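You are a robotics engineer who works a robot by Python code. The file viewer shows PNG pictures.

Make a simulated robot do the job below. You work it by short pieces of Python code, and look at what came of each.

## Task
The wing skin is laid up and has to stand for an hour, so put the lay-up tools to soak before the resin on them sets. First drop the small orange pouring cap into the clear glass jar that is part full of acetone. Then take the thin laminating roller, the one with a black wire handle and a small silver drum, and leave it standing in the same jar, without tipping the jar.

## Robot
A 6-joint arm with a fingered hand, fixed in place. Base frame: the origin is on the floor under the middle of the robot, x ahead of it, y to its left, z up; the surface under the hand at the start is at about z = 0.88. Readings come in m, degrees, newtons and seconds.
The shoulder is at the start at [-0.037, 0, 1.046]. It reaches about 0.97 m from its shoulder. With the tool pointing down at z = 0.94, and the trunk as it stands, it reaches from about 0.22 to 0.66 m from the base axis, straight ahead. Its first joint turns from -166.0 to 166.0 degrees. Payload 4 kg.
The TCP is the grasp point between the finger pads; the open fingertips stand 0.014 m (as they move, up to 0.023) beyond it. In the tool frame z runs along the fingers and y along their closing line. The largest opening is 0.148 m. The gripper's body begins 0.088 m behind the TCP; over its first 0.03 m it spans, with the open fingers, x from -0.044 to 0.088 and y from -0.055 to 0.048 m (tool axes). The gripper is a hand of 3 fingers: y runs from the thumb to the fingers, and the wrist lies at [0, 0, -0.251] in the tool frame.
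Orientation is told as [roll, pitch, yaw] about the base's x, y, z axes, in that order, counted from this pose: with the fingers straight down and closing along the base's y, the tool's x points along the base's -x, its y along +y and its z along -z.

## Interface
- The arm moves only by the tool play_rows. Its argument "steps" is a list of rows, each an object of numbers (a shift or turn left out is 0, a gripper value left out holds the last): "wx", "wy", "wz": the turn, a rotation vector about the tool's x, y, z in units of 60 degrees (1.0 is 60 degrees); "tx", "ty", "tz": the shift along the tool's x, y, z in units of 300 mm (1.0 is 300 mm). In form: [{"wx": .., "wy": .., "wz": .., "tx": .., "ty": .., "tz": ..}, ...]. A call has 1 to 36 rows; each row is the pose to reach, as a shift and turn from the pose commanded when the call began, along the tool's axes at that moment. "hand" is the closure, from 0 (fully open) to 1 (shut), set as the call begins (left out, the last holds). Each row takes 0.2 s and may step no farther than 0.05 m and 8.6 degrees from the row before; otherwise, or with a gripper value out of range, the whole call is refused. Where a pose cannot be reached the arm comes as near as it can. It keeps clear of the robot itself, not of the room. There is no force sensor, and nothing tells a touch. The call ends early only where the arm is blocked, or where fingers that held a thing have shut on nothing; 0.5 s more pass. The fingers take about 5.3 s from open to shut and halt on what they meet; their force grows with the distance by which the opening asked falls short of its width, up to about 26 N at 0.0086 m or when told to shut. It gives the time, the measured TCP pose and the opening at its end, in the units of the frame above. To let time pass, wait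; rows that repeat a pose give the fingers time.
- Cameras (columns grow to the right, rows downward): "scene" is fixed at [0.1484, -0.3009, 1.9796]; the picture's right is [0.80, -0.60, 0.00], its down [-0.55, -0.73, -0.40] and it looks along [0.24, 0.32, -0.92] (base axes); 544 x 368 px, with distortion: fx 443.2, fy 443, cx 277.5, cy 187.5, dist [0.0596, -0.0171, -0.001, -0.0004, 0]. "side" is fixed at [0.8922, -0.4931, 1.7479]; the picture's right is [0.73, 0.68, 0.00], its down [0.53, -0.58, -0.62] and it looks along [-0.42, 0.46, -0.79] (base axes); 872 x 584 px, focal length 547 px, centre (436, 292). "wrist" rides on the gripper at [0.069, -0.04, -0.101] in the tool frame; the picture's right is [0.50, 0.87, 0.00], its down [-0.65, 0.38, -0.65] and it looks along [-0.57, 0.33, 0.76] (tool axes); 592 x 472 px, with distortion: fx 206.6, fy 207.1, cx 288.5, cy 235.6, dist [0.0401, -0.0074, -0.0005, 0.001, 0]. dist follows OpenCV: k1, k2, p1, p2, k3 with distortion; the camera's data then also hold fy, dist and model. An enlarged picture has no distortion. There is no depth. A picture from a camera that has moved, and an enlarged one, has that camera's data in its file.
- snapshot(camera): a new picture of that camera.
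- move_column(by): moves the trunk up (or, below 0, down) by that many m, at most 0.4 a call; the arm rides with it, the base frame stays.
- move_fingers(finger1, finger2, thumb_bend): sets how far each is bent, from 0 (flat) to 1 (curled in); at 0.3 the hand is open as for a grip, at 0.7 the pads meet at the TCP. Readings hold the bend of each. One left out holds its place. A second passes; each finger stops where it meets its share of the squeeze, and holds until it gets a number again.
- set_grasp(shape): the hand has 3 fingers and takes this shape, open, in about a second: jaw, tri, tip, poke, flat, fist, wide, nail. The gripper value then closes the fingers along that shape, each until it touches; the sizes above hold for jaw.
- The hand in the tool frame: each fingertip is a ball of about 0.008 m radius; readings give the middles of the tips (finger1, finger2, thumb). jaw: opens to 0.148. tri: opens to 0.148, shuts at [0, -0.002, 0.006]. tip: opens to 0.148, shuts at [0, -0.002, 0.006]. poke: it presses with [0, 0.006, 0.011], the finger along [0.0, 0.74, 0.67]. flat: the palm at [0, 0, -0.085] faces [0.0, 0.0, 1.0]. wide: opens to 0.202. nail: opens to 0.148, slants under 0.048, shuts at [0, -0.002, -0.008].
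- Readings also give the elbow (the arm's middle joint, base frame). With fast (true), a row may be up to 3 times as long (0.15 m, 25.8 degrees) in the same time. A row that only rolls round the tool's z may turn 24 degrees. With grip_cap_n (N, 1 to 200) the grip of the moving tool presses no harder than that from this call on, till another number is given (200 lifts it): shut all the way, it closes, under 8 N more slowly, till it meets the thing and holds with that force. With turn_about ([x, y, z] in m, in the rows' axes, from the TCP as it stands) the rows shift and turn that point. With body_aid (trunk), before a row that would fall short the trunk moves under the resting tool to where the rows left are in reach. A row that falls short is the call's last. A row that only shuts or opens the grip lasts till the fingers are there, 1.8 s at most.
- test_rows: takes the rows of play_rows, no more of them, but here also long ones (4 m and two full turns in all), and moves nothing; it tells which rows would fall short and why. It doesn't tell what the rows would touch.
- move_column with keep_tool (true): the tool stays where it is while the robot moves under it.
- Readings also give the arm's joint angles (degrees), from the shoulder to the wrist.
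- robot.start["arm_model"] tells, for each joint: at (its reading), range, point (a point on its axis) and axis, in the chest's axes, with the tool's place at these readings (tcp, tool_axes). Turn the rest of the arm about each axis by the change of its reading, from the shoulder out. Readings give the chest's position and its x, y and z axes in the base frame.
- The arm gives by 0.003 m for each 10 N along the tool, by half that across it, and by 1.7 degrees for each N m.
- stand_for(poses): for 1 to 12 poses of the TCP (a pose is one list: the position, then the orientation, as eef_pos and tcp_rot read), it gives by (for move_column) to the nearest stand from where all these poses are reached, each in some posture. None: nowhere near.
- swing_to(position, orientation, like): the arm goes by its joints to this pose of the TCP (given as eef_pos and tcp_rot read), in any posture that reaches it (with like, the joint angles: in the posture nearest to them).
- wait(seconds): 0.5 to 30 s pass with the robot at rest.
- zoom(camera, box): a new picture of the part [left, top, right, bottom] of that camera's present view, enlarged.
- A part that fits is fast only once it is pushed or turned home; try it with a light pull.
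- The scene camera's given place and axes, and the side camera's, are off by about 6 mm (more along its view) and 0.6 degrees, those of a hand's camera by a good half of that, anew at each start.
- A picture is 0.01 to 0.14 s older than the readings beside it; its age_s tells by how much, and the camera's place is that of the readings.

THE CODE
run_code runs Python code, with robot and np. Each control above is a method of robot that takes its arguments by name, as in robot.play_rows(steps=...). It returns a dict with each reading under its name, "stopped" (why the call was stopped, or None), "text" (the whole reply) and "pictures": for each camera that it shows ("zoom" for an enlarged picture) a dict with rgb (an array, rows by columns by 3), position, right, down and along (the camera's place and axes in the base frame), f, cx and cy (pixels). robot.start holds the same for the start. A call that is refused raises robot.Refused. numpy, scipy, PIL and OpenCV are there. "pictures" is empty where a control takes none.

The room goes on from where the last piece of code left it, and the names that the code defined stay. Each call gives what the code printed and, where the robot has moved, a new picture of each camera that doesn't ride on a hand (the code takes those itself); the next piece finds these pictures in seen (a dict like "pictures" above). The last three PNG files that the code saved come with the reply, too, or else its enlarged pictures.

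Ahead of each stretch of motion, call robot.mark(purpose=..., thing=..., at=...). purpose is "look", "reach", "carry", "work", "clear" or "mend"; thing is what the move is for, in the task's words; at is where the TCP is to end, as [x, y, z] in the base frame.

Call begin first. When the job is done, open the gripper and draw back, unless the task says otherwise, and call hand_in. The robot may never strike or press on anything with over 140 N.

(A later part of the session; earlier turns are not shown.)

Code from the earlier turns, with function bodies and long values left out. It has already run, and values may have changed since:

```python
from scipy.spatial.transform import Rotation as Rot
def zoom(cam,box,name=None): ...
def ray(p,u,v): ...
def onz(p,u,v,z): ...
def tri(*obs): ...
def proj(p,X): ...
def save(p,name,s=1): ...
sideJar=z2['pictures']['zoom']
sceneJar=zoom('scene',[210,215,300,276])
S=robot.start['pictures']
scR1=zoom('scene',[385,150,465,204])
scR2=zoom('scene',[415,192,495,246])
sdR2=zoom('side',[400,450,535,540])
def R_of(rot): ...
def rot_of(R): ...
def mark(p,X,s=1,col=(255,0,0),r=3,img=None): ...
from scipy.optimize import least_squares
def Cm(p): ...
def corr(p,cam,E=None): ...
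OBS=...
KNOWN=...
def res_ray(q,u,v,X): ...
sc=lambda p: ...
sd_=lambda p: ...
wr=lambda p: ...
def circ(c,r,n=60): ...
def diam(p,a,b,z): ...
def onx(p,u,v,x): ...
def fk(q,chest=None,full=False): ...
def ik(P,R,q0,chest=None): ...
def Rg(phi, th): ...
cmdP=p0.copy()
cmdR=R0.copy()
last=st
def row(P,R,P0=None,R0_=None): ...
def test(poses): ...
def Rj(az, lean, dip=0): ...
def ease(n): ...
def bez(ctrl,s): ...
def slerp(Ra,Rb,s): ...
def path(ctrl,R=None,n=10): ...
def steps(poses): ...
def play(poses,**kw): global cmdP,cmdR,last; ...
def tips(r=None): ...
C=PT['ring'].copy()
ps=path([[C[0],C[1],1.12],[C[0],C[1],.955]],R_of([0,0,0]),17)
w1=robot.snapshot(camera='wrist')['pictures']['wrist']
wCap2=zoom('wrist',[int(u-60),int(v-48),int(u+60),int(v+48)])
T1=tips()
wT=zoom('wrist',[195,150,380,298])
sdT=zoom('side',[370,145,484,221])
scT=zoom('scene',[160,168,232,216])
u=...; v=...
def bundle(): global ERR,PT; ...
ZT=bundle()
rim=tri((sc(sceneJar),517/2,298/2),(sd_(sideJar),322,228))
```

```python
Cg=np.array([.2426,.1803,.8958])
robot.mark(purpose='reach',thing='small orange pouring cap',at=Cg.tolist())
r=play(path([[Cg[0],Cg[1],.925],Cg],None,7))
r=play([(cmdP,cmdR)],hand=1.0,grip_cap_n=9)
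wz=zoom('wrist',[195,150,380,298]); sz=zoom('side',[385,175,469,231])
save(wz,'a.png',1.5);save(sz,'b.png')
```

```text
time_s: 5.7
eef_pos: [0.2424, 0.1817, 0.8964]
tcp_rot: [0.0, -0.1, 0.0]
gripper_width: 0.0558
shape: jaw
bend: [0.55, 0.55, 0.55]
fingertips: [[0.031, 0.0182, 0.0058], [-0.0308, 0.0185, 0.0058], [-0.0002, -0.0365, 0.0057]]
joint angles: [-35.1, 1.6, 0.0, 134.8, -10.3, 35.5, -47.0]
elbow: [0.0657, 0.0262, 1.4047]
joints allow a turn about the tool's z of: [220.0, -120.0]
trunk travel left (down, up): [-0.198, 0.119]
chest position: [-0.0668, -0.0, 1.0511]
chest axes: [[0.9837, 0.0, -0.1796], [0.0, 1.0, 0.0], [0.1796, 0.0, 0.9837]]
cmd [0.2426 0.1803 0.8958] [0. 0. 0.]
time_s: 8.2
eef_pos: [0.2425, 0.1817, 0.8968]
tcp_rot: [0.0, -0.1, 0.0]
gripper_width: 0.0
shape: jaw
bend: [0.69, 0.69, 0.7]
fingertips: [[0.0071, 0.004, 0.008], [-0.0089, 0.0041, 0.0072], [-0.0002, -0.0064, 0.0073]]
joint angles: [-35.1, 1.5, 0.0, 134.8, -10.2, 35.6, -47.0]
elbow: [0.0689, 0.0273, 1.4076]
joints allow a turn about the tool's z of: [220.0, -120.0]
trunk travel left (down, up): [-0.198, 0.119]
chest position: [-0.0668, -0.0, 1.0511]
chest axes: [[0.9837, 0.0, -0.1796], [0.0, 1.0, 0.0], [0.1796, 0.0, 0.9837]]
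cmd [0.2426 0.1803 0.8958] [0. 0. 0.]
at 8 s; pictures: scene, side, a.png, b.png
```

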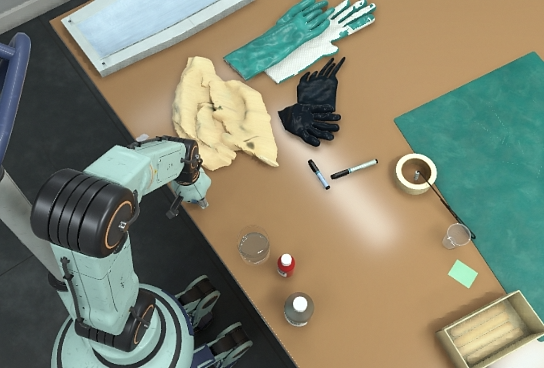

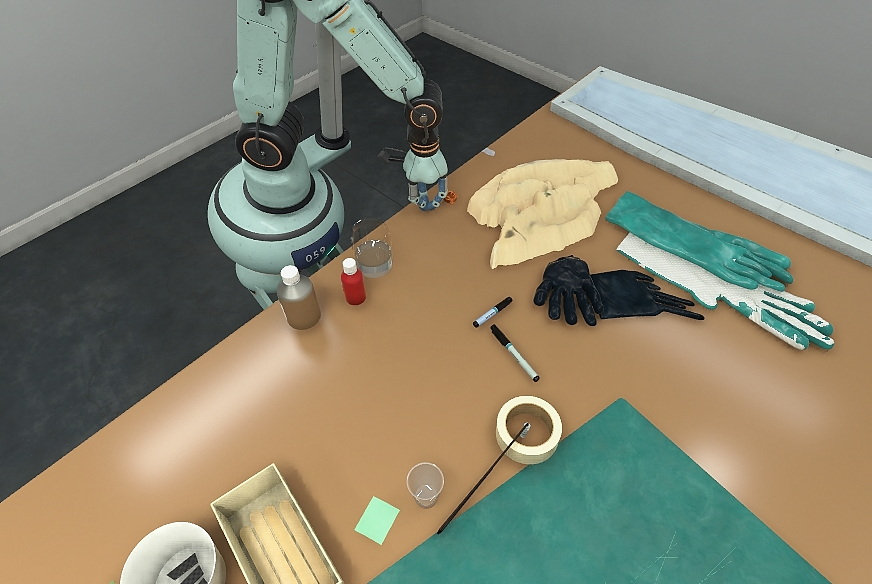

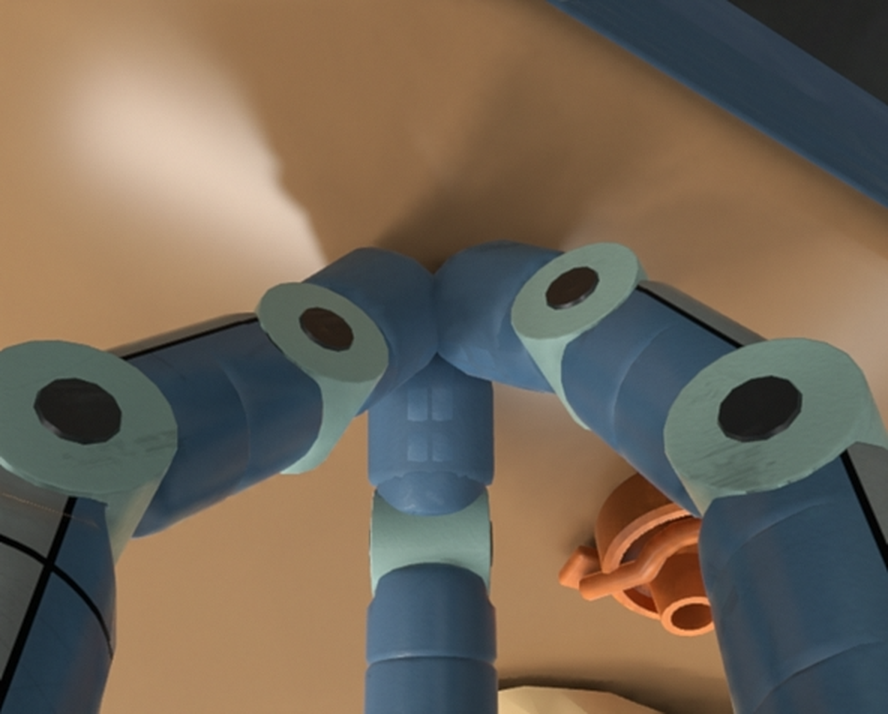

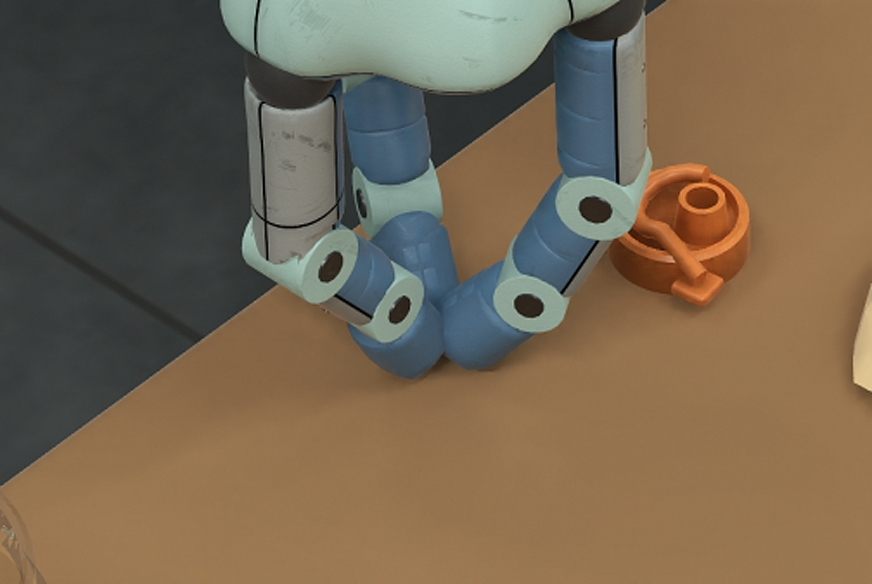

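```python
sp=tri((wr(wz),690/1.5,614/1.5),(sd_(sz),701,197));print(sp)
print(onz(sd_(sz),701,197,PT['spout'][2]),onz(wr(wz),690/1.5,614/1.5,PT['spout'][2]))
C2=onz(sd_(sz),680,214,PT['ring'][2]);print(C2)
tb=onz(sd_(sz),699,287,.8845);print(tb,np.degrees(np.arctan2(*(tb-C2)[[1,0]])))
print('cloth edge',[onz(sd_(seen['side']),u,v,.882).round(3) for u,v in [(467,208),(472,193),(480,222)]])
```

```text
(array([0.26669448, 0.24429275, 0.89707385]), [0.0009717150546968826, 0.0009717150546969238])
[0.26657066 0.24509967 0.89762494] [0.26562106 0.24239556 0.89762494]
[0.26169807 0.24375777 0.89066463]
[0.27627735 0.23375656 0.8845    ] -34.44964711419231
cloth edge [array([0.312, 0.245, 0.882]), array([0.287, 0.292, 0.882]), array([0.363, 0.229, 0.882])]
at 8 s; pictures: none, as the robot has not moved
```

```python
Cg=np.array([.2615,.2422,.8950])
robot.mark(purpose='mend',thing='small orange pouring cap',at=Cg.tolist())
ps=path([cmdP+[0,0,.06],Cg+[0,0,.065],Cg+[0,0,.04],Cg],None,14)
print(np.array([p[0] for p in ps]).round(3))
r=play(ps,hand=0.67)
wz=zoom('wrist',[195,150,380,298]); sz=zoom('side',[405,165,489,221])
save(wz,'a.png',1.5);save(sz,'b.png')
```

```text
[[0.243 0.18  0.899]
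 [0.243 0.181 0.908]
 [0.244 0.185 0.92 ]
 [0.246 0.191 0.931]
 [0.249 0.201 0.94 ]
 [0.252 0.212 0.945]
 [0.256 0.223 0.945]
 [0.258 0.232 0.94 ]
 [0.26  0.237 0.933]
 [0.261 0.241 0.923]
 [0.261 0.242 0.913]
 [0.261 0.242 0.904]
 [0.261 0.242 0.897]
 [0.262 0.242 0.895]]
time_s: 11.4
eef_pos: [0.2633, 0.2414, 0.8965]
tcp_rot: [0.0, -0.1, 0.0]
gripper_width: 0.0495
shape: jaw
bend: [0.57, 0.57, 0.57]
fingertips: [[0.0281, 0.016, 0.0061], [-0.0282, 0.0153, 0.0066], [0.0, -0.0334, 0.0058]]
joint angles: [-41.1, 8.4, 0.0, 125.6, -11.0, 38.7, -40.8]
elbow: [0.0944, 0.06, 1.3919]
joints allow a turn about the tool's z of: [210.0, -130.0]
trunk travel left (down, up): [-0.198, 0.119]
chest position: [-0.0668, -0.0, 1.0511]
chest axes: [[0.9837, 0.0, -0.1797], [0.0, 1.0, 0.0], [0.1797, 0.0, 0.9837]]
cmd [0.2615 0.2422 0.895 ] [0. 0. 0.]
at 11 s; pictures: scene, side, a.png, b.png
```

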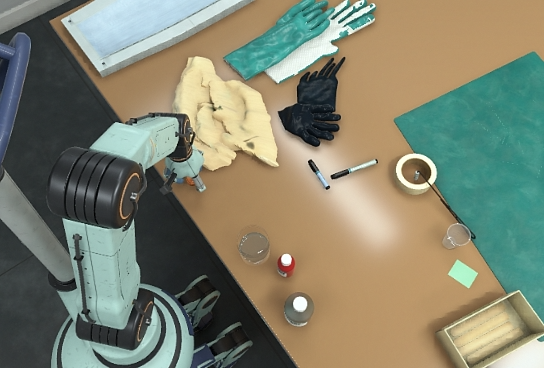

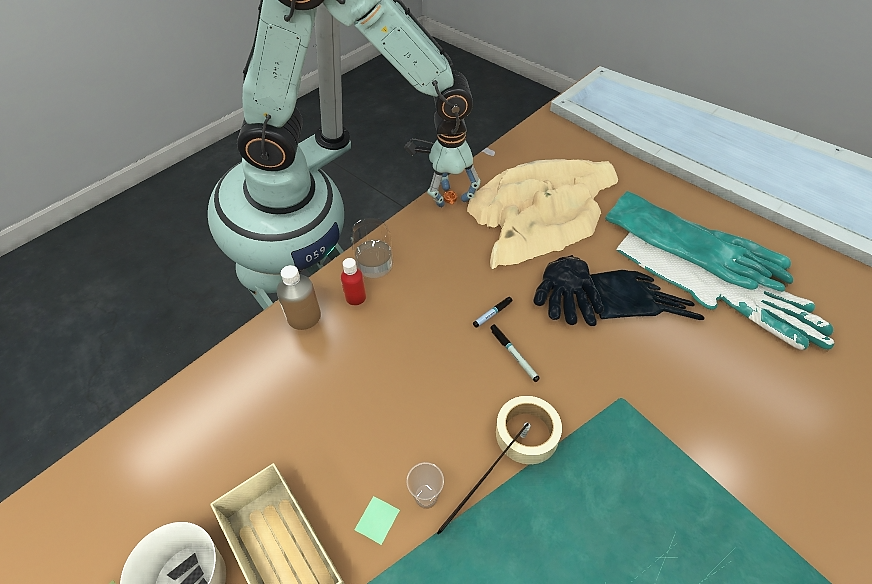

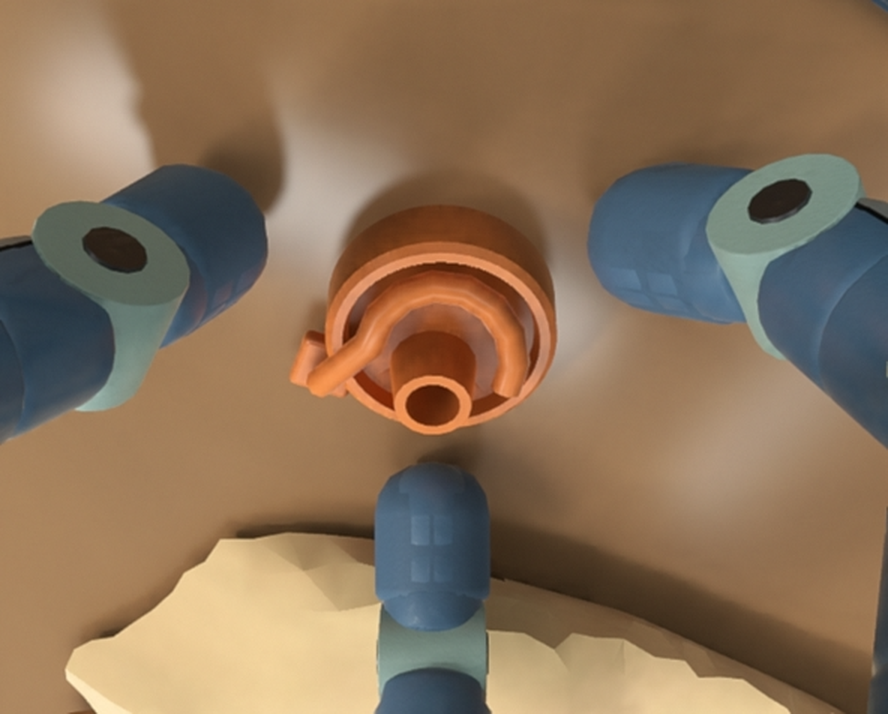

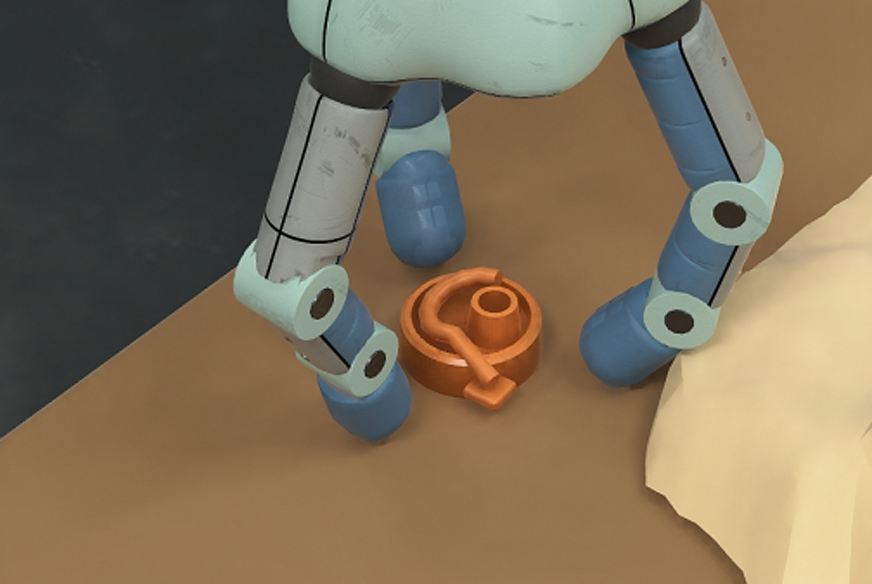

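```python
print(tri((wr(wz),442/1.5,338/1.5),(sd_(sz),472,319)),tips().mean(0))
robot.mark(purpose='mend',thing='small orange pouring cap',at=[.2613,.2426,.8955])
r=play(path([cmdP+[-.002,.0012,-.001]],None,5),hand=0.818)
wz=zoom('wrist',[195,150,380,298]); sz=zoom('side',[405,165,489,221])
save(wz,'a.png',1.5);save(sz,'b.png')
```

```text
(array([0.26194758, 0.24330799, 0.8907328 ]), [2.5034311318612655e-05, 2.503431131866863e-05]) [0.2633441 0.2407    0.8903334]
time_s: 13.4
eef_pos: [0.2596, 0.243, 0.895]
tcp_rot: [0.0, -0.1, 0.0]
gripper_width: 0.0312
shape: jaw
bend: [0.63, 0.63, 0.62]
fingertips: [[0.0187, 0.0097, 0.0053], [-0.0186, 0.0113, 0.0061], [0.0001, -0.0217, 0.0051]]
joint angles: [-41.5, 8.5, 0.0, 125.8, -11.1, 38.4, -40.2]
elbow: [0.0978, 0.0613, 1.3932]
joints allow a turn about the tool's z of: [210.0, -130.0]
trunk travel left (down, up): [-0.198, 0.119]
chest position: [-0.0668, -0.0, 1.0511]
chest axes: [[0.9837, 0.0, -0.1796], [0.0, 1.0, 0.0], [0.1796, 0.0, 0.9837]]
cmd [0.2595 0.2434 0.894 ] [0. 0. 0.]
at 13 s; pictures: scene, side, a.png, b.png
```

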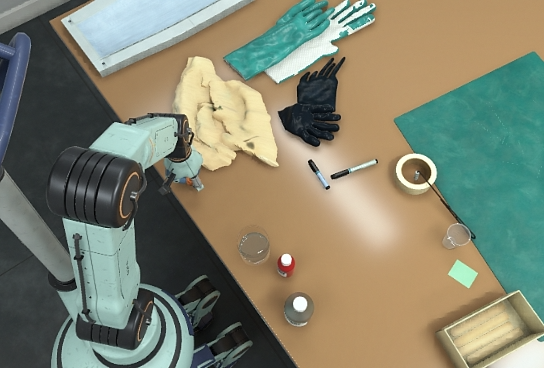

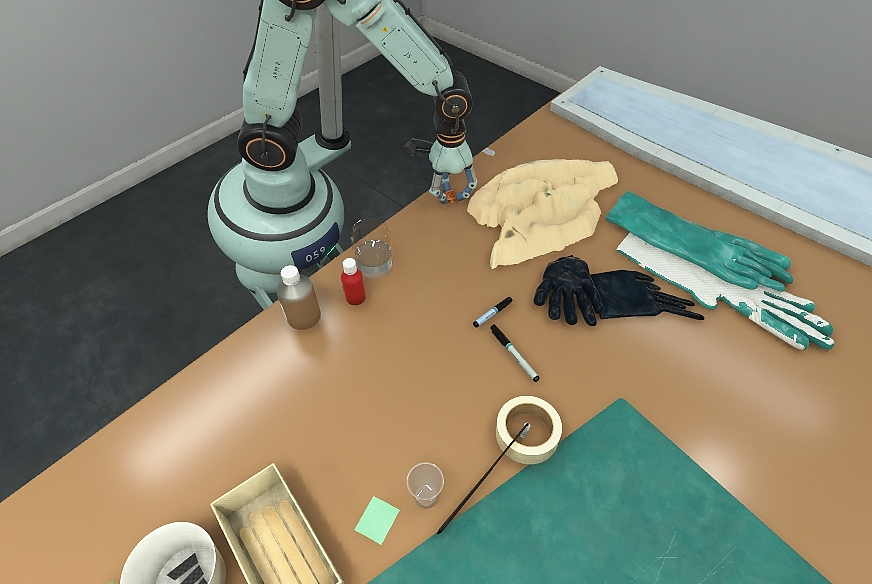

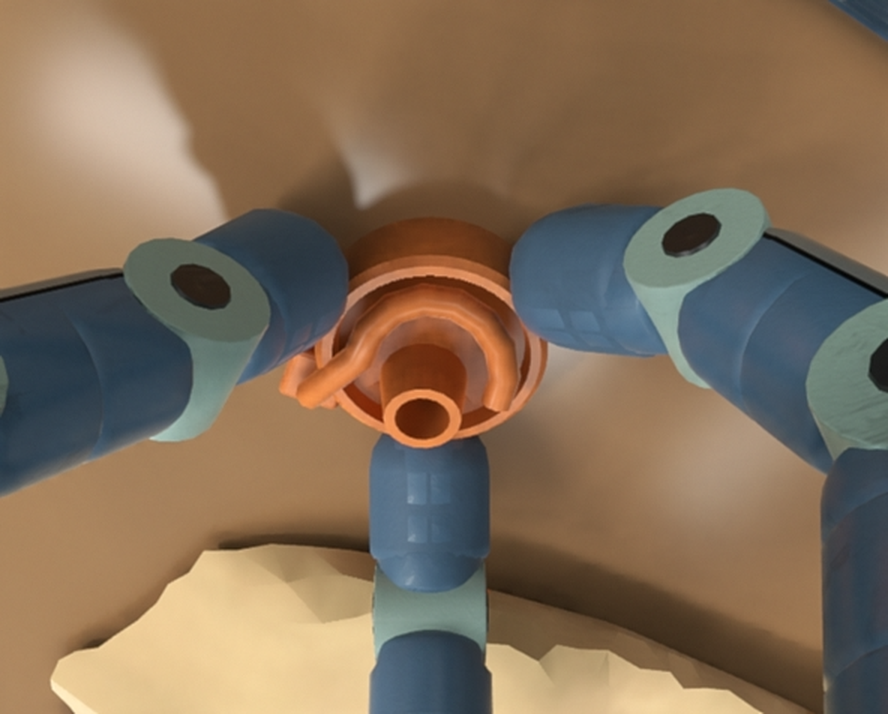

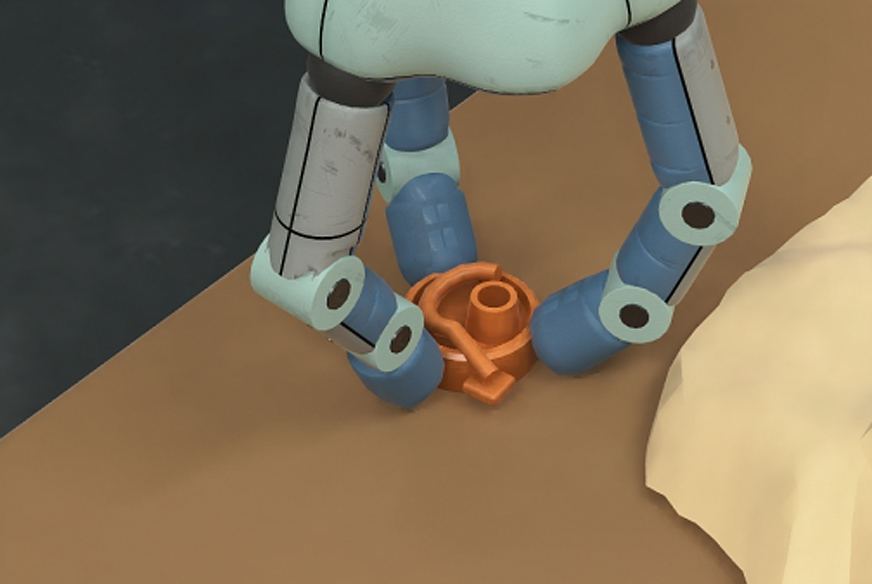

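```python
JC=np.array([.2816,-.0193,.9844])
D=np.array([.2745,-.020,1.005])
robot.mark(purpose='carry',thing='small orange pouring cap',at=D.tolist())
pp=[bez([cmdP,cmdP+[0,0,.05],cmdP+[0,0,.17],D+[0,0.02,.08],D+[0,0,.03],D],s) for s in ease(20)]
Rt=R_of([0,0,-45]);sm=lambda t:(lambda u:u*u*(3-2*u))(np.clip(t,0,1))
ps=[(p,slerp(cmdR,Rt,sm((i-2)/16))) for i,p in enumerate(pp)]
print(np.array(pp).round(3),steps(ps));t=test(ps);print(t)
assert t.startswith('every')
r=play(ps)
wJ=zoom('wrist',[150,90,425,310]); sz=zoom('side',[310,195,445,285])
save(mark(wr(wJ),circ(JC,.034),2,r=2),'a.png');save(mark(sd_(sz),circ(JC,.034),1,r=1),'b.png')
```

```text
[[ 0.26   0.243  0.896]
 [ 0.26   0.243  0.902]
 [ 0.26   0.243  0.911]
 [ 0.26   0.241  0.926]
 [ 0.26   0.236  0.944]
 [ 0.261  0.226  0.966]
 [ 0.262  0.209  0.988]
 [ 0.263  0.184  1.009]
 [ 0.265  0.153  1.027]
 [ 0.267  0.118  1.04 ]
 [ 0.269  0.082  1.047]
 [ 0.271  0.05   1.048]
 [ 0.272  0.023  1.045]
 [ 0.273  0.003  1.038]
 [ 0.274 -0.009  1.03 ]
 [ 0.274 -0.016  1.022]
 [ 0.274 -0.019  1.015]
 [ 0.274 -0.02   1.009]
 [ 0.274 -0.02   1.006]
 [ 0.274 -0.02   1.005]] (np.float64(0.03752762215157857), np.float64(4.196777343749998))
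every row is in reach
fingertips at the last pose, as now bent (base frame): [[0.269, 0.0, 1.0], [0.296, -0.026, 1.0], [0.26, -0.035, 1.0]]
time_s: 17.6
eef_pos: [0.2746, -0.0213, 1.0037]
tcp_rot: [0.1, 0.1, -44.9]
gripper_width: 0.0312
shape: jaw
bend: [0.63, 0.63, 0.62]
fingertips: [[0.0175, 0.0117, 0.0052], [-0.0186, 0.0113, 0.0061], [0.0001, -0.0217, 0.0051]]
joint angles: [4.6, -14.9, 0.0, 129.6, 1.2, 54.9, -50.3]
elbow: [-0.0286, 0.005, 1.4253]
joints allow a turn about the tool's z of: [220.0, -120.0]
trunk travel left (down, up): [-0.198, 0.119]
chest position: [-0.0667, -0.0, 1.0511]
chest axes: [[0.9837, 0.0, -0.1798], [0.0, 1.0, 0.0], [0.1798, 0.0, 0.9837]]
cmd [ 0.2745 -0.02    1.005 ] [  0.   0. -45.]
at 18 s; pictures: scene, side, a.png, b.png
```

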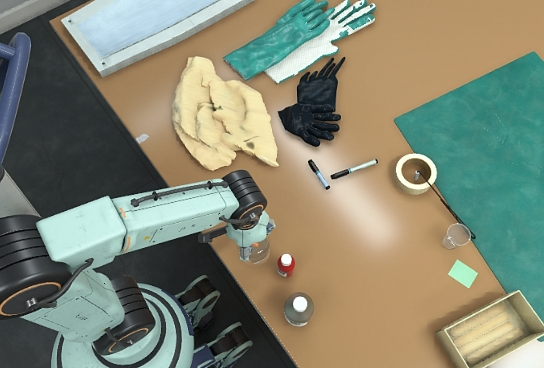

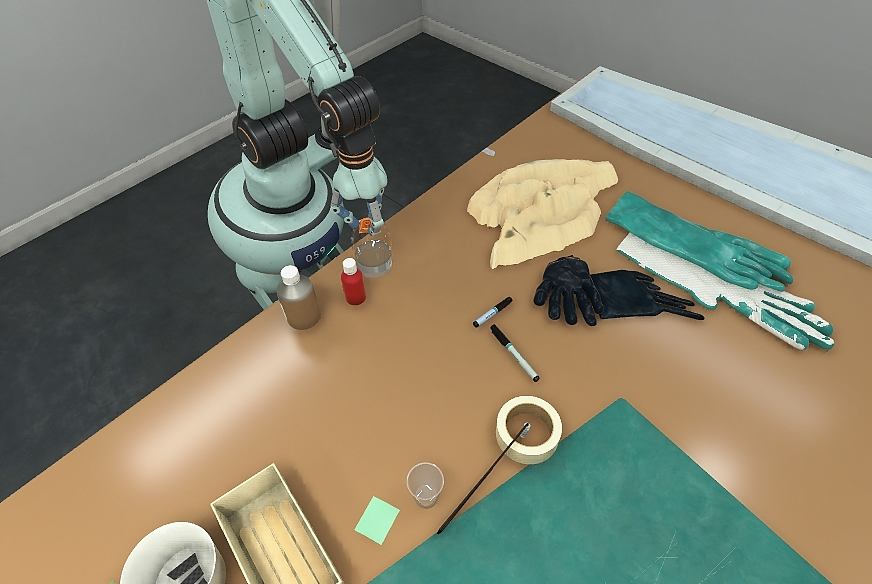

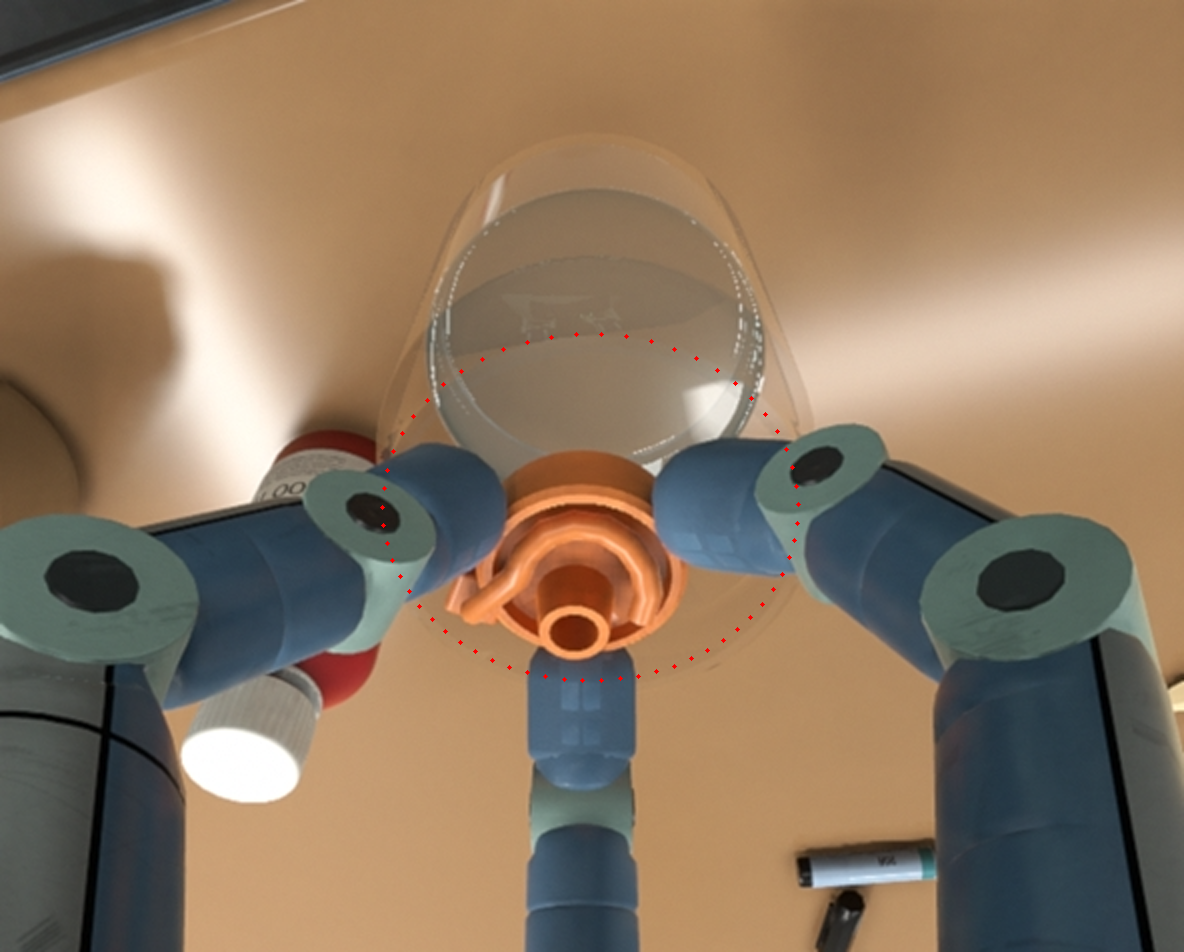

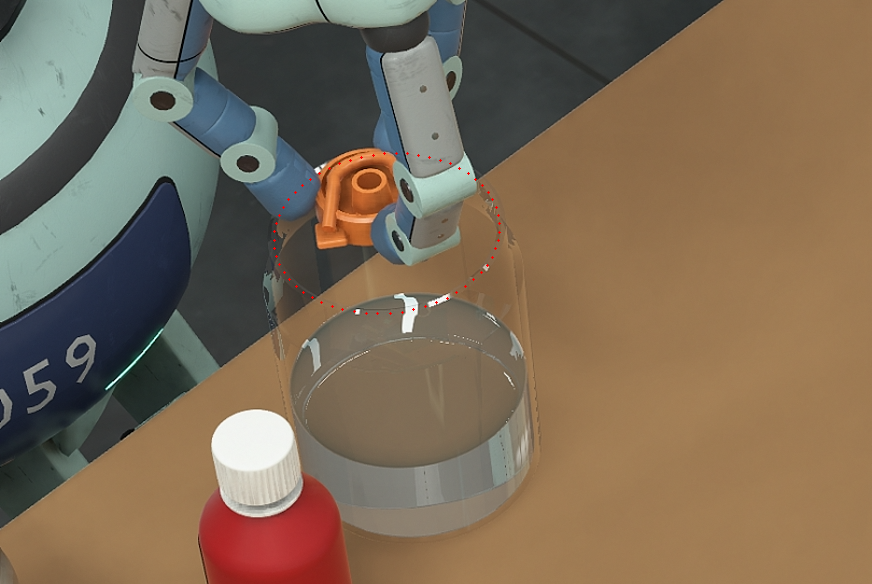

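```python
robot.mark(purpose='clear',thing='small orange pouring cap',at=cmdP.tolist())
r=play([(cmdP,cmdR)],hand=0.68)
wJ2=zoom('wrist',[150,90,425,310]); sz=zoom('side',[310,195,445,285])
save(wJ2,'a.png',1.5);save(sz,'b.png')
```

```text
time_s: 18.8
eef_pos: [0.2745, -0.0214, 1.0039]
tcp_rot: [0.1, 0.1, -44.8]
gripper_width: 0.0489
shape: jaw
bend: [0.57, 0.57, 0.57]
fingertips: [[0.0271, 0.0157, 0.0048], [-0.0281, 0.0169, 0.0066], [-0.0003, -0.0313, 0.0052]]
joint angles: [4.6, -14.9, 0.0, 129.6, 1.2, 54.9, -50.4]
elbow: [-0.0286, 0.005, 1.4253]
joints allow a turn about the tool's z of: [220.0, -120.0]
trunk travel left (down, up): [-0.198, 0.119]
chest position: [-0.0668, -0.0, 1.0511]
chest axes: [[0.9837, 0.0, -0.1797], [0.0, 1.0, 0.0], [0.1797, 0.0, 0.9837]]
cmd [ 0.2745 -0.02    1.005 ] [  0.   0. -45.]
at 19 s; pictures: scene, side, a.png, b.png
```

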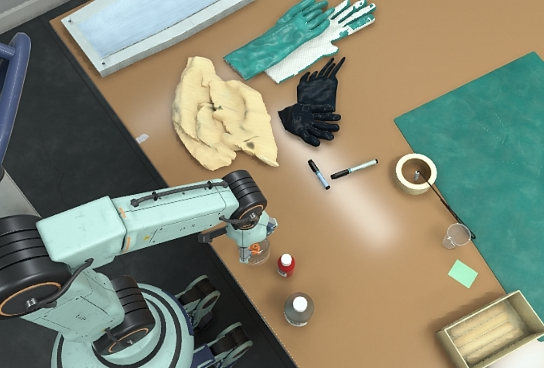

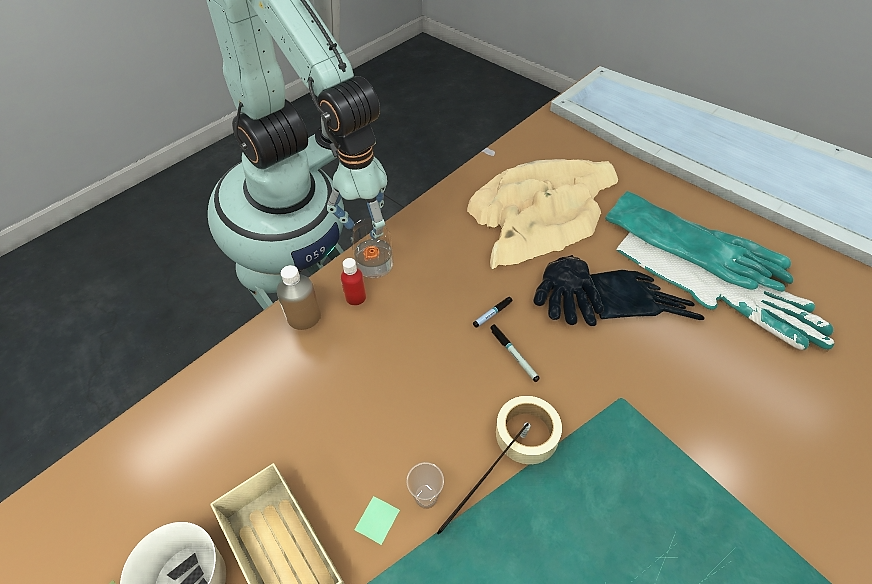

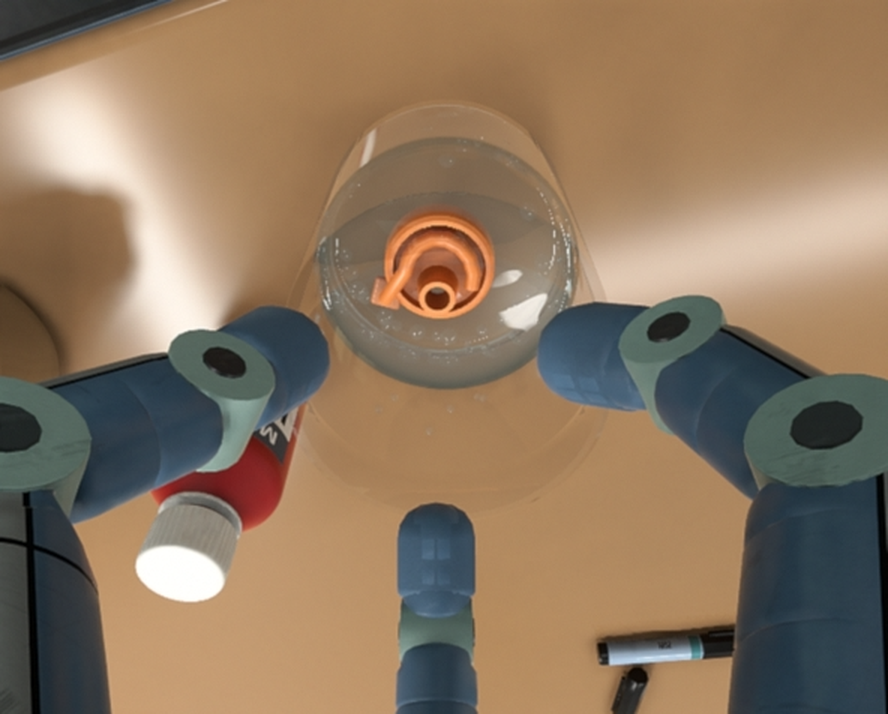

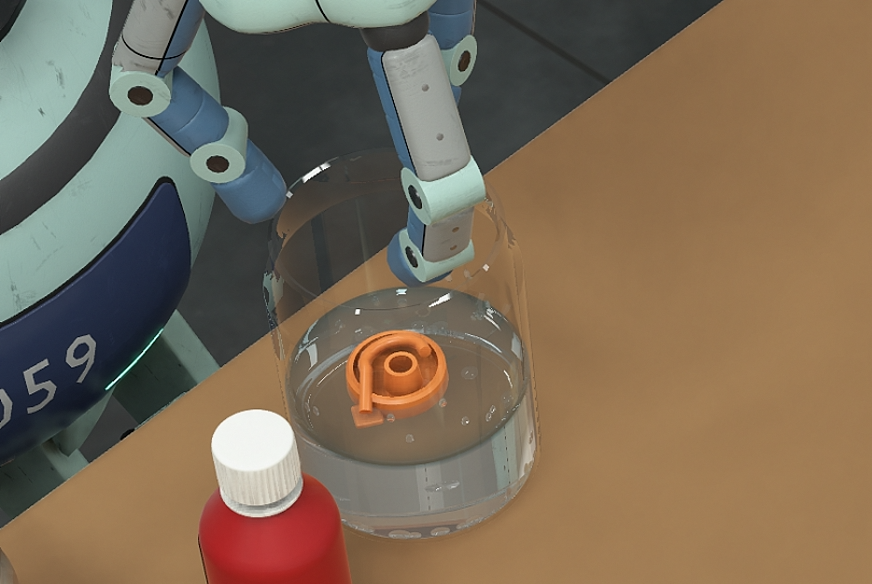

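```python
P1=np.array([0.2445, 0.1777, 0.9555])
for n,(u,v),dx in [('mid',(434,448),.0105),('dist',(500,527),.009),('base',(470,190),0)]:
    print(n,(onx(sd_(sdT),u/1.5,v/1.5,P1[0]+dx)-P1).round(4))
XR=.7394
top=[onx(sc(scR1),u/2,v/2,XR) for u,v in [(418,390),(442,306),(458,293),(480,313),(600,460),(760,660)]]+[onx(sc(scR2),u/2,v/2,XR) for u,v in [(375,107),(480,233),(600,365),(700,472),(805,590),(814,622),(800,633),(770,617),(615,420),(500,283),(420,185),(350,98)]]
top=np.array(top);print(top.round(4))
cup=tri((sc(scR2),601/2,578/2),(sd_(sdR2),164,785-584))[0];print(cup)
print('big bottle',tri((sc(S['scene']),300,303),(sd_(S['side']),289,271)))
print('cap in jar',tri((wr(wJ2),437/1.5,299/1.5),(sd_(sz),401,363)))
h=zoom('side',[270,110,465,240]);save(h,'a.png');h2=zoom('scene',[185,190,305,270]);save(h2,'b.png',2)
```

```text
mid [ 0.0105 -0.0622  0.0465]
dist [ 0.009  -0.0451  0.0161]
base [ 0.     -0.0399  0.0851]
[[ 0.7394 -0.1177  0.8903]
 [ 0.7394 -0.1126  0.92  ]
 [ 0.7394 -0.1139  0.9278]
 [ 0.7394 -0.1195  0.9284]
 [ 0.7394 -0.1541  0.922 ]
 [ 0.7394 -0.2002  0.9125]
 [ 0.7394 -0.2057  0.9116]
 [ 0.7394 -0.2349  0.9068]
 [ 0.7394 -0.2665  0.9046]
 [ 0.7394 -0.292   0.9035]
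 [ 0.7394 -0.3193  0.9009]
 [ 0.7394 -0.3246  0.895 ]
 [ 0.7394 -0.3247  0.8883]
 [ 0.7394 -0.3193  0.8843]
 [ 0.7394 -0.2754  0.8941]
 [ 0.7394 -0.2437  0.8991]
 [ 0.7394 -0.2212  0.9032]
 [ 0.7394 -0.2012  0.9072]]
[ 0.68667167 -0.29569185  0.94899128]
big bottle (array([ 0.27566697, -0.20289184,  1.01754274]), [0.0006998808877588746, 0.0006998808877588967])
cap in jar (array([ 0.2839229 , -0.02200726,  0.93028599]), [0.0004249264870118208, 0.00042492648701188037])
at 19 s; pictures: a.png, b.png
```

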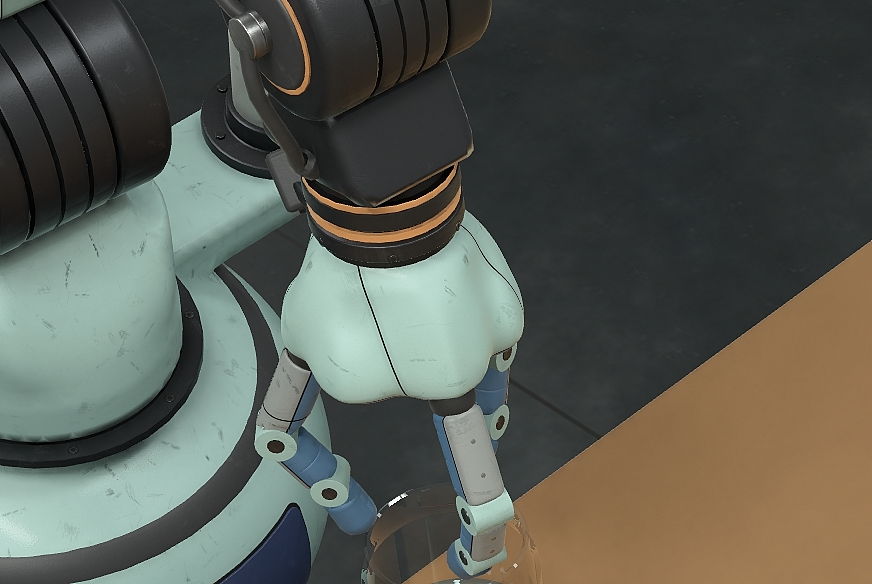

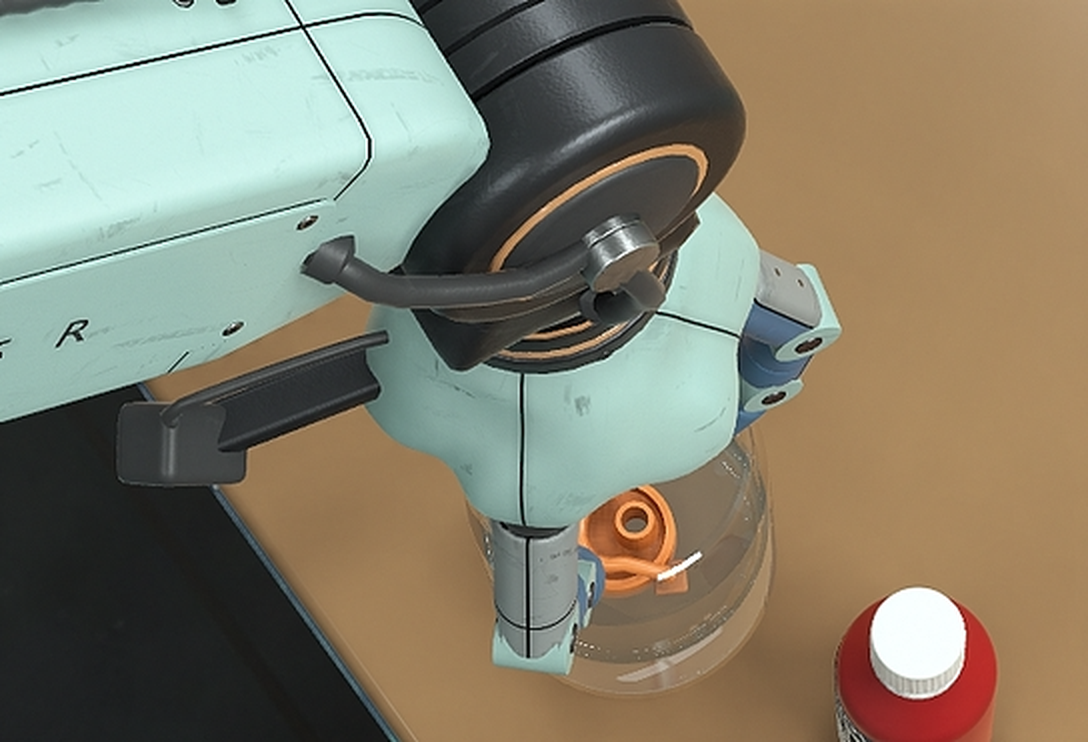

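```python
def hand_model(w):
    k=w/.056;Sx=[]
    ch=np.array([[.038,-.09],[.045+.016*k,-.04-.005*k],[.022+.023*k,-.012-.003*k],[.008+w/2,.006]])
    for nm,a in (('f1',30),('f2',150),('th',-90)):
        d=np.array([np.cos(np.radians(a)),np.sin(np.radians(a))])
        for (A,B,ra,rb) in zip(ch[:-1],ch[1:],(.012,.013,.011),(.013,.011,.0085)):
            for s in np.linspace(0,1,7):
                r_,z_=A+(B-A)*s;Sx.append((nm,d[0]*r_,d[1]*r_,z_,ra+(rb-ra)*s))
    for z_ in (-.097,-.11,-.125,-.15,-.18,-.21):
        for a in np.linspace(0,2*np.pi,18,endpoint=False): Sx.append(('palm',.04*np.cos(a),.04*np.sin(a),z_,.012))
    Sx+=[('cam',.075,-.043,-.11,.022),('cam',.055,-.032,-.12,.015),('wrist',0,0,-.251,.075)]
    return [s[0] for s in Sx],np.array([s[1:] for s in Sx])
def cyl_d(X,c,r,ztop,r0=None):
    rr=r if r0 is None else r0+(r-r0)*np.clip((X[:,2]-ZT)/(ztop-ZT),0,1)
    dr=np.hypot(X[:,0]-c[0],X[:,1]-c[1])-rr;dz=X[:,2]-ztop
    return np.where((dr>0)&(dz>0),np.hypot(dr,dz),np.maximum(dr,dz))
def jar_d(X):
    r=np.hypot(X[:,0]-JC[0],X[:,1]-JC[1]);z=X[:,2]
    prof=np.array([[0,ZT+.004],[.0385,ZT+.004],[.0385,.968],[.0355,.976],[.0355,JC[2]-.0015]]);d=np.full(len(X),9.)
    Q=np.stack([r,z],1)
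    for a,b in zip(prof[:-1],prof[1:]):
        t=np.clip((Q-a)@(b-a)/((b-a)@(b-a)),0,1);d=np.minimum(d,np.linalg.norm(Q-a-t[:,None]*(b-a),axis=1))
    return d-.0015
OB={'table':lambda X:X[:,2]-ZT,'cup':lambda X:cyl_d(X,cup,.0275,cup[2],.018),'tape':lambda X:cyl_d(X,PT['tape'],.053,.917),'jar':jar_d,'red':lambda X:cyl_d(X,PT['red'],.023,.986),'big':lambda X:cyl_d(X,[.2757,-.203],.035,1.018)}
def clear(P,R,w,which=None):
    nm,M=hand_model(w);X=P+M[:,:3]@R.T;o={}
    for k in (which or OB):
        d=OB[k](X)-M[:,3];i=d.argmin();o[k]=(round(float(d[i])*1000),nm[i])
    return o
def midz(y): return (np.interp(-y,-top[6:11,1],top[6:11,2])+np.interp(y,top[13:,1],top[13:,2]))/2
def grasp(gy,phi,th):
    R=Rg(phi,th);return np.array([XR,gy,midz(gy)])-R@np.array([0,-.003,.006]),R
for gy in (-.235,-.245,-.25):
  for phi,th in ((26,0),(27,5),(29,10),(31,15)):
    P,R=grasp(gy,phi,th);q,e=ik(P,R,[21,55,0,39,18,49,-29])
    print(gy,phi,th,P.round(4),q.round(0),round(e,4),clear(P,R,.026,['table','cup','tape']))
```

```text
-0.235 26 0 [ 0.7395 -0.235   0.9105] [ 20.  57.   0.  32.  14.  56. -24.] 0.0 {'table': (7, 'th'), 'cup': (21, 'f2'), 'tape': (34, 'f1')}
-0.235 27 5 [ 0.7393 -0.2356  0.9104] [ 22.  59.   0.  30.  20.  59. -27.] 0.0 {'table': (7, 'th'), 'cup': (17, 'f2'), 'tape': (38, 'f1')}
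-0.235 29 10 [ 0.7391 -0.2362  0.9104] [ 24.  59.   0.  31.  27.  59. -30.] 0.0 {'table': (6, 'th'), 'cup': (11, 'f2'), 'tape': (42, 'f1')}
-0.235 31 15 [ 0.7389 -0.2367  0.9102] [ 25.  60.   0.  31.  34.  59. -32.] 0.0 {'table': (6, 'th'), 'cup': (6, 'f2'), 'tape': (46, 'f1')}
-0.245 26 0 [ 0.7395 -0.245   0.9092] [ 21.  59.   0.  29.  14.  58. -25.] 0.0 {'table': (6, 'th'), 'cup': (13, 'th'), 'tape': (42, 'f1')}
-0.245 27 5 [ 0.7393 -0.2456  0.9092] [ 23.  61.   0.  26.  20.  61. -27.] 0.0 {'table': (5, 'th'), 'cup': (10, 'th'), 'tape': (47, 'f1')}
-0.245 29 10 [ 0.7391 -0.2462  0.9091] [ 24.  61.   0.  26.  27.  61. -29.] 0.0 {'table': (5, 'th'), 'cup': (7, 'th'), 'tape': (51, 'f1')}
-0.245 31 15 [ 0.7389 -0.2467  0.9089] [ 26.  62.   0.  27.  34.  61. -32.] 0.0 {'table': (5, 'th'), 'cup': (5, 'th'), 'tape': (55, 'f1')}
-0.25 26 0 [ 0.7395 -0.25    0.9086] [ 21.  60.   0.  27.  15.  59. -25.] 0.0 {'table': (5, 'th'), 'cup': (9, 'th'), 'tape': (46, 'f1')}
-0.25 27 5 [ 0.7393 -0.2506  0.9086] [ 23.  63.   0.  23.  20.  62. -27.] 0.0 {'table': (5, 'th'), 'cup': (6, 'th'), 'tape': (51, 'f1')}
-0.25 29 10 [ 0.7391 -0.2512  0.9085] [ 25.  63.   0.  24.  27.  62. -29.] 0.0 {'table': (4, 'th'), 'cup': (3, 'th'), 'tape': (55, 'f1')}
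-0.25 31 15 [ 0.7389 -0.2517  0.9084] [ 26.  63.   0.  24.  33.  63. -31.] 0.0 {'table': (4, 'th'), 'cup': (0, 'th'), 'tape': (59, 'f1')}
at 19 s; pictures: none, as the robot has not moved
```

```python
al=np.radians(9.8);Ar=np.array([0,np.cos(al),np.sin(al)]);Dr=np.array([0,-np.sin(al),-np.cos(al)])
print('angle a.d',np.degrees(np.arccos(Ar@(top[0]-top[1])/np.linalg.norm(top[0]-top[1]))))
def dense(P,r):
    o=[]
    for a,b,rr in zip(P[:-1],P[1:],r):
        n=max(2,int(np.linalg.norm(b-a)/.002))
        o+=[np.r_[a+(b-a)*s,rr] for s in np.linspace(0,1,n)]
    return np.array(o)
ROLL=dense(top,[.005]+[.002]*20)
def roller_in_tool(gy,th):
    P,R=grasp(gy,0,th);return np.c_[(ROLL[:,:3]-P)@R,ROLL[:,3]],(top-P)@R
for gy,th in ((-.24,0),(-.24,5),(-.24,10)):
    print(roller_in_tool(gy,th)[1][[0,1,2,5,11]].round(4))
```

```text
angle a.d 109.39857061610059
[[ 0.1223 -0.003   0.0188]
 [ 0.1274 -0.003  -0.0109]
 [ 0.1261 -0.003  -0.0187]
 [ 0.0398 -0.003  -0.0034]
 [-0.0846 -0.003   0.0142]]
[[ 1.208e-01 -3.000e-03  2.940e-02]
 [ 1.284e-01 -3.000e-03  3.000e-04]
 [ 1.278e-01 -3.000e-03 -7.600e-03]
 [ 4.050e-02 -3.000e-03  1.000e-04]
 [-8.500e-02 -3.000e-03  6.700e-03]]
[[ 0.1183 -0.003   0.0398]
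 [ 0.1284 -0.003   0.0115]
 [ 0.1285 -0.003   0.0036]
 [ 0.0408 -0.003   0.0037]
 [-0.0847 -0.003  -0.0007]]
at 19 s; pictures: none, as the robot has not moved
```

```python
from scipy.optimize import minimize
def Rj2(az,lean,beta):
    # tool x down, tool z toward az; pitched by beta (wrist up), then rolled about the horizontal
    z=np.array([np.cos(np.radians(az)),np.sin(np.radians(az)),0]);x=np.array([0,0,-1.]);R=np.stack([x,np.cross(z,x),z],1)
    return R@Rot.from_euler('z',lean,degrees=True).as_matrix()@Rot.from_euler('y',beta,degrees=True).as_matrix()
print(Rj2(-90,20,20).round(2))
def inside_d(X):
    r=np.hypot(X[:,0]-JC[0],X[:,1]-JC[1]);z=X[:,2]
    out=(z<JC[2]-.0015)&((r>np.interp(z,[.968,.976],[.0385,.0355]))|(z<ZT+.004))
    d=jar_d(X);return np.where(out,-d-.003,d)
def best(gy,th,lean,beta,w=.018,az=-90):
    RT,_=roller_in_tool(gy,th);R=Rj2(az,lean,beta);Y=RT[:,:3]@R.T
    z=ZT+.0055+.002-(Y[:,2]-RT[:,3]).min()
    nm,M=hand_model(w);H=M[:,:3]@R.T
    ins=Y[Y[:,2]+z<JC[2]];c0=JC[:2]-(ins[:,:2].max(0)+ins[:,:2].min(0))/2
    bb=None
    for dx in np.arange(-.026,.027,.002):
        for dy in np.arange(-.02,.021,.002):
            P=np.r_[c0+[dx,dy],z];rc=(inside_d(P+Y)-RT[:,3]).min()
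            if rc<.0019: continue
            d=jar_d(P+H)-M[:,3];hc=d.min()
            if bb is None or hc>bb[0]: bb=(hc,P,nm[d.argmin()])
    return bb
for gy,th in ((-.245,0),(-.245,5)):
  print(gy,th)
  for beta in (5,10,20,30,40):
    o=[]
    for lean in (-30,-20,-10,0,10,20,25,30):
        b=best(gy,th,lean,beta);o.append('  --   ' if b is None else '%4.0f %s'%(b[0]*1000,b[2]))
    print(beta,o)
```

```text
[[ 0.32  0.94  0.12]
 [ 0.34  0.   -0.94]
 [-0.88  0.34 -0.32]]
-0.245 0
5 ['  --   ', '   4 f1', '   7 f1', '   4 f1', '  -3 f1', '  -5 f1', '  -7 f1', '  --   ']
10 ['  --   ', '   1 f1', '   4 f1', '   2 f1', '  -3 f1', '  -4 f1', '  -6 f1', '  --   ']
20 ['  --   ', '  --   ', '  -3 f1', '   1 f1', '   3 f1', '  --   ', '  --   ', '  --   ']
30 ['  --   ', '  --   ', '  --   ', '  --   ', '  --   ', '  --   ', '  --   ', '  --   ']
40 ['  --   ', '  --   ', '  --   ', '  --   ', '  --   ', '  --   ', '  --   ', '  --   ']
-0.245 5
5 ['  -1 f1', '   6 f1', '  10 f1', '   8 f1', '   3 f1', '   1 f1', '  -2 f1', '  -6 f1']
10 ['  --   ', '   5 f1', '   9 f1', '   6 f1', '   1 f1', '  -0 f1', '  -3 f1', '  --   ']
20 ['  --   ', '  -1 f1', '   3 f1', '   4 f1', '   4 f1', '   3 f1', '  --   ', '  --   ']
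30 ['  --   ', '  --   ', '  --   ', '   3 f1', '  --   ', '  --   ', '  --   ', '  --   ']
40 ['  --   ', '  --   ', '  --   ', '  --   ', '  --   ', '  --   ', '  --   ', '  --   ']
at 19 s; pictures: none, as the robot has not moved
```

```python
GP,GR=grasp(-.245,27,5)
PRE=GP+[-.026,.006,.052]
ps=path([cmdP+[0.02,0,.09],PRE+[-.10,.05,.13],PRE],GR,22)
print(steps(ps))
def worst(ps,w,which=None):
    o={}
    for i,(P,R) in enumerate(ps):
        for k,v in clear(P,R,w,which).items():
            if k not in o or v[0]<o[k][0]: o[k]=v+(i,)
    return o
print(worst(ps,.04));t=test(ps+[(GP,GR)]);print(t)
assert t.startswith('every')
robot.mark(purpose='reach',thing='thin laminating roller',at=GP.tolist())
r=play(ps,hand=0.825)
w2=robot.snapshot(camera='wrist')['pictures']['wrist']
save(mark(wr(w2),top,2,r=2),'a.png')
```

```text
(np.float64(0.04408228882072792), np.float64(3.626897670639463))
{'table': (54, 'th', 21), 'cup': (19, 'f2', 20), 'tape': (64, 'f1', 21), 'jar': (8, 'th', 0), 'red': (48, 'f2', 0), 'big': (98, 'th', 7)}
every row is in reach
fingertips at the last pose, as now bent (base frame): [[0.756, -0.219, 0.914], [0.757, -0.274, 0.908], [0.713, -0.244, 0.89]]
time_s: 24.1
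eef_pos: [0.713, -0.2406, 0.959]
tcp_rot: [26.6, 5.1, -90.0]
gripper_width: 0.0251
shape: jaw
bend: [0.63, 0.63, 0.63]
fingertips: [[0.0185, 0.0096, 0.0065], [-0.0182, 0.0099, 0.0058], [0.0006, -0.0215, 0.0058]]
joint angles: [23.3, 49.7, 0.0, 40.8, 21.6, 58.1, -28.7]
elbow: [0.2815, -0.1216, 1.2044]
joints allow a turn about the tool's z of: [200.0, -140.0]
trunk travel left (down, up): [-0.198, 0.119]
chest position: [-0.0668, -0.0002, 1.0511]
chest axes: [[0.9837, 0.0001, -0.1797], [0.0, 1.0, 0.0002], [0.1797, -0.0002, 0.9837]]
cmd [ 0.7133 -0.2396  0.9612] [ 27.   5. -90.]
at 24 s; pictures: scene, side, a.png
```

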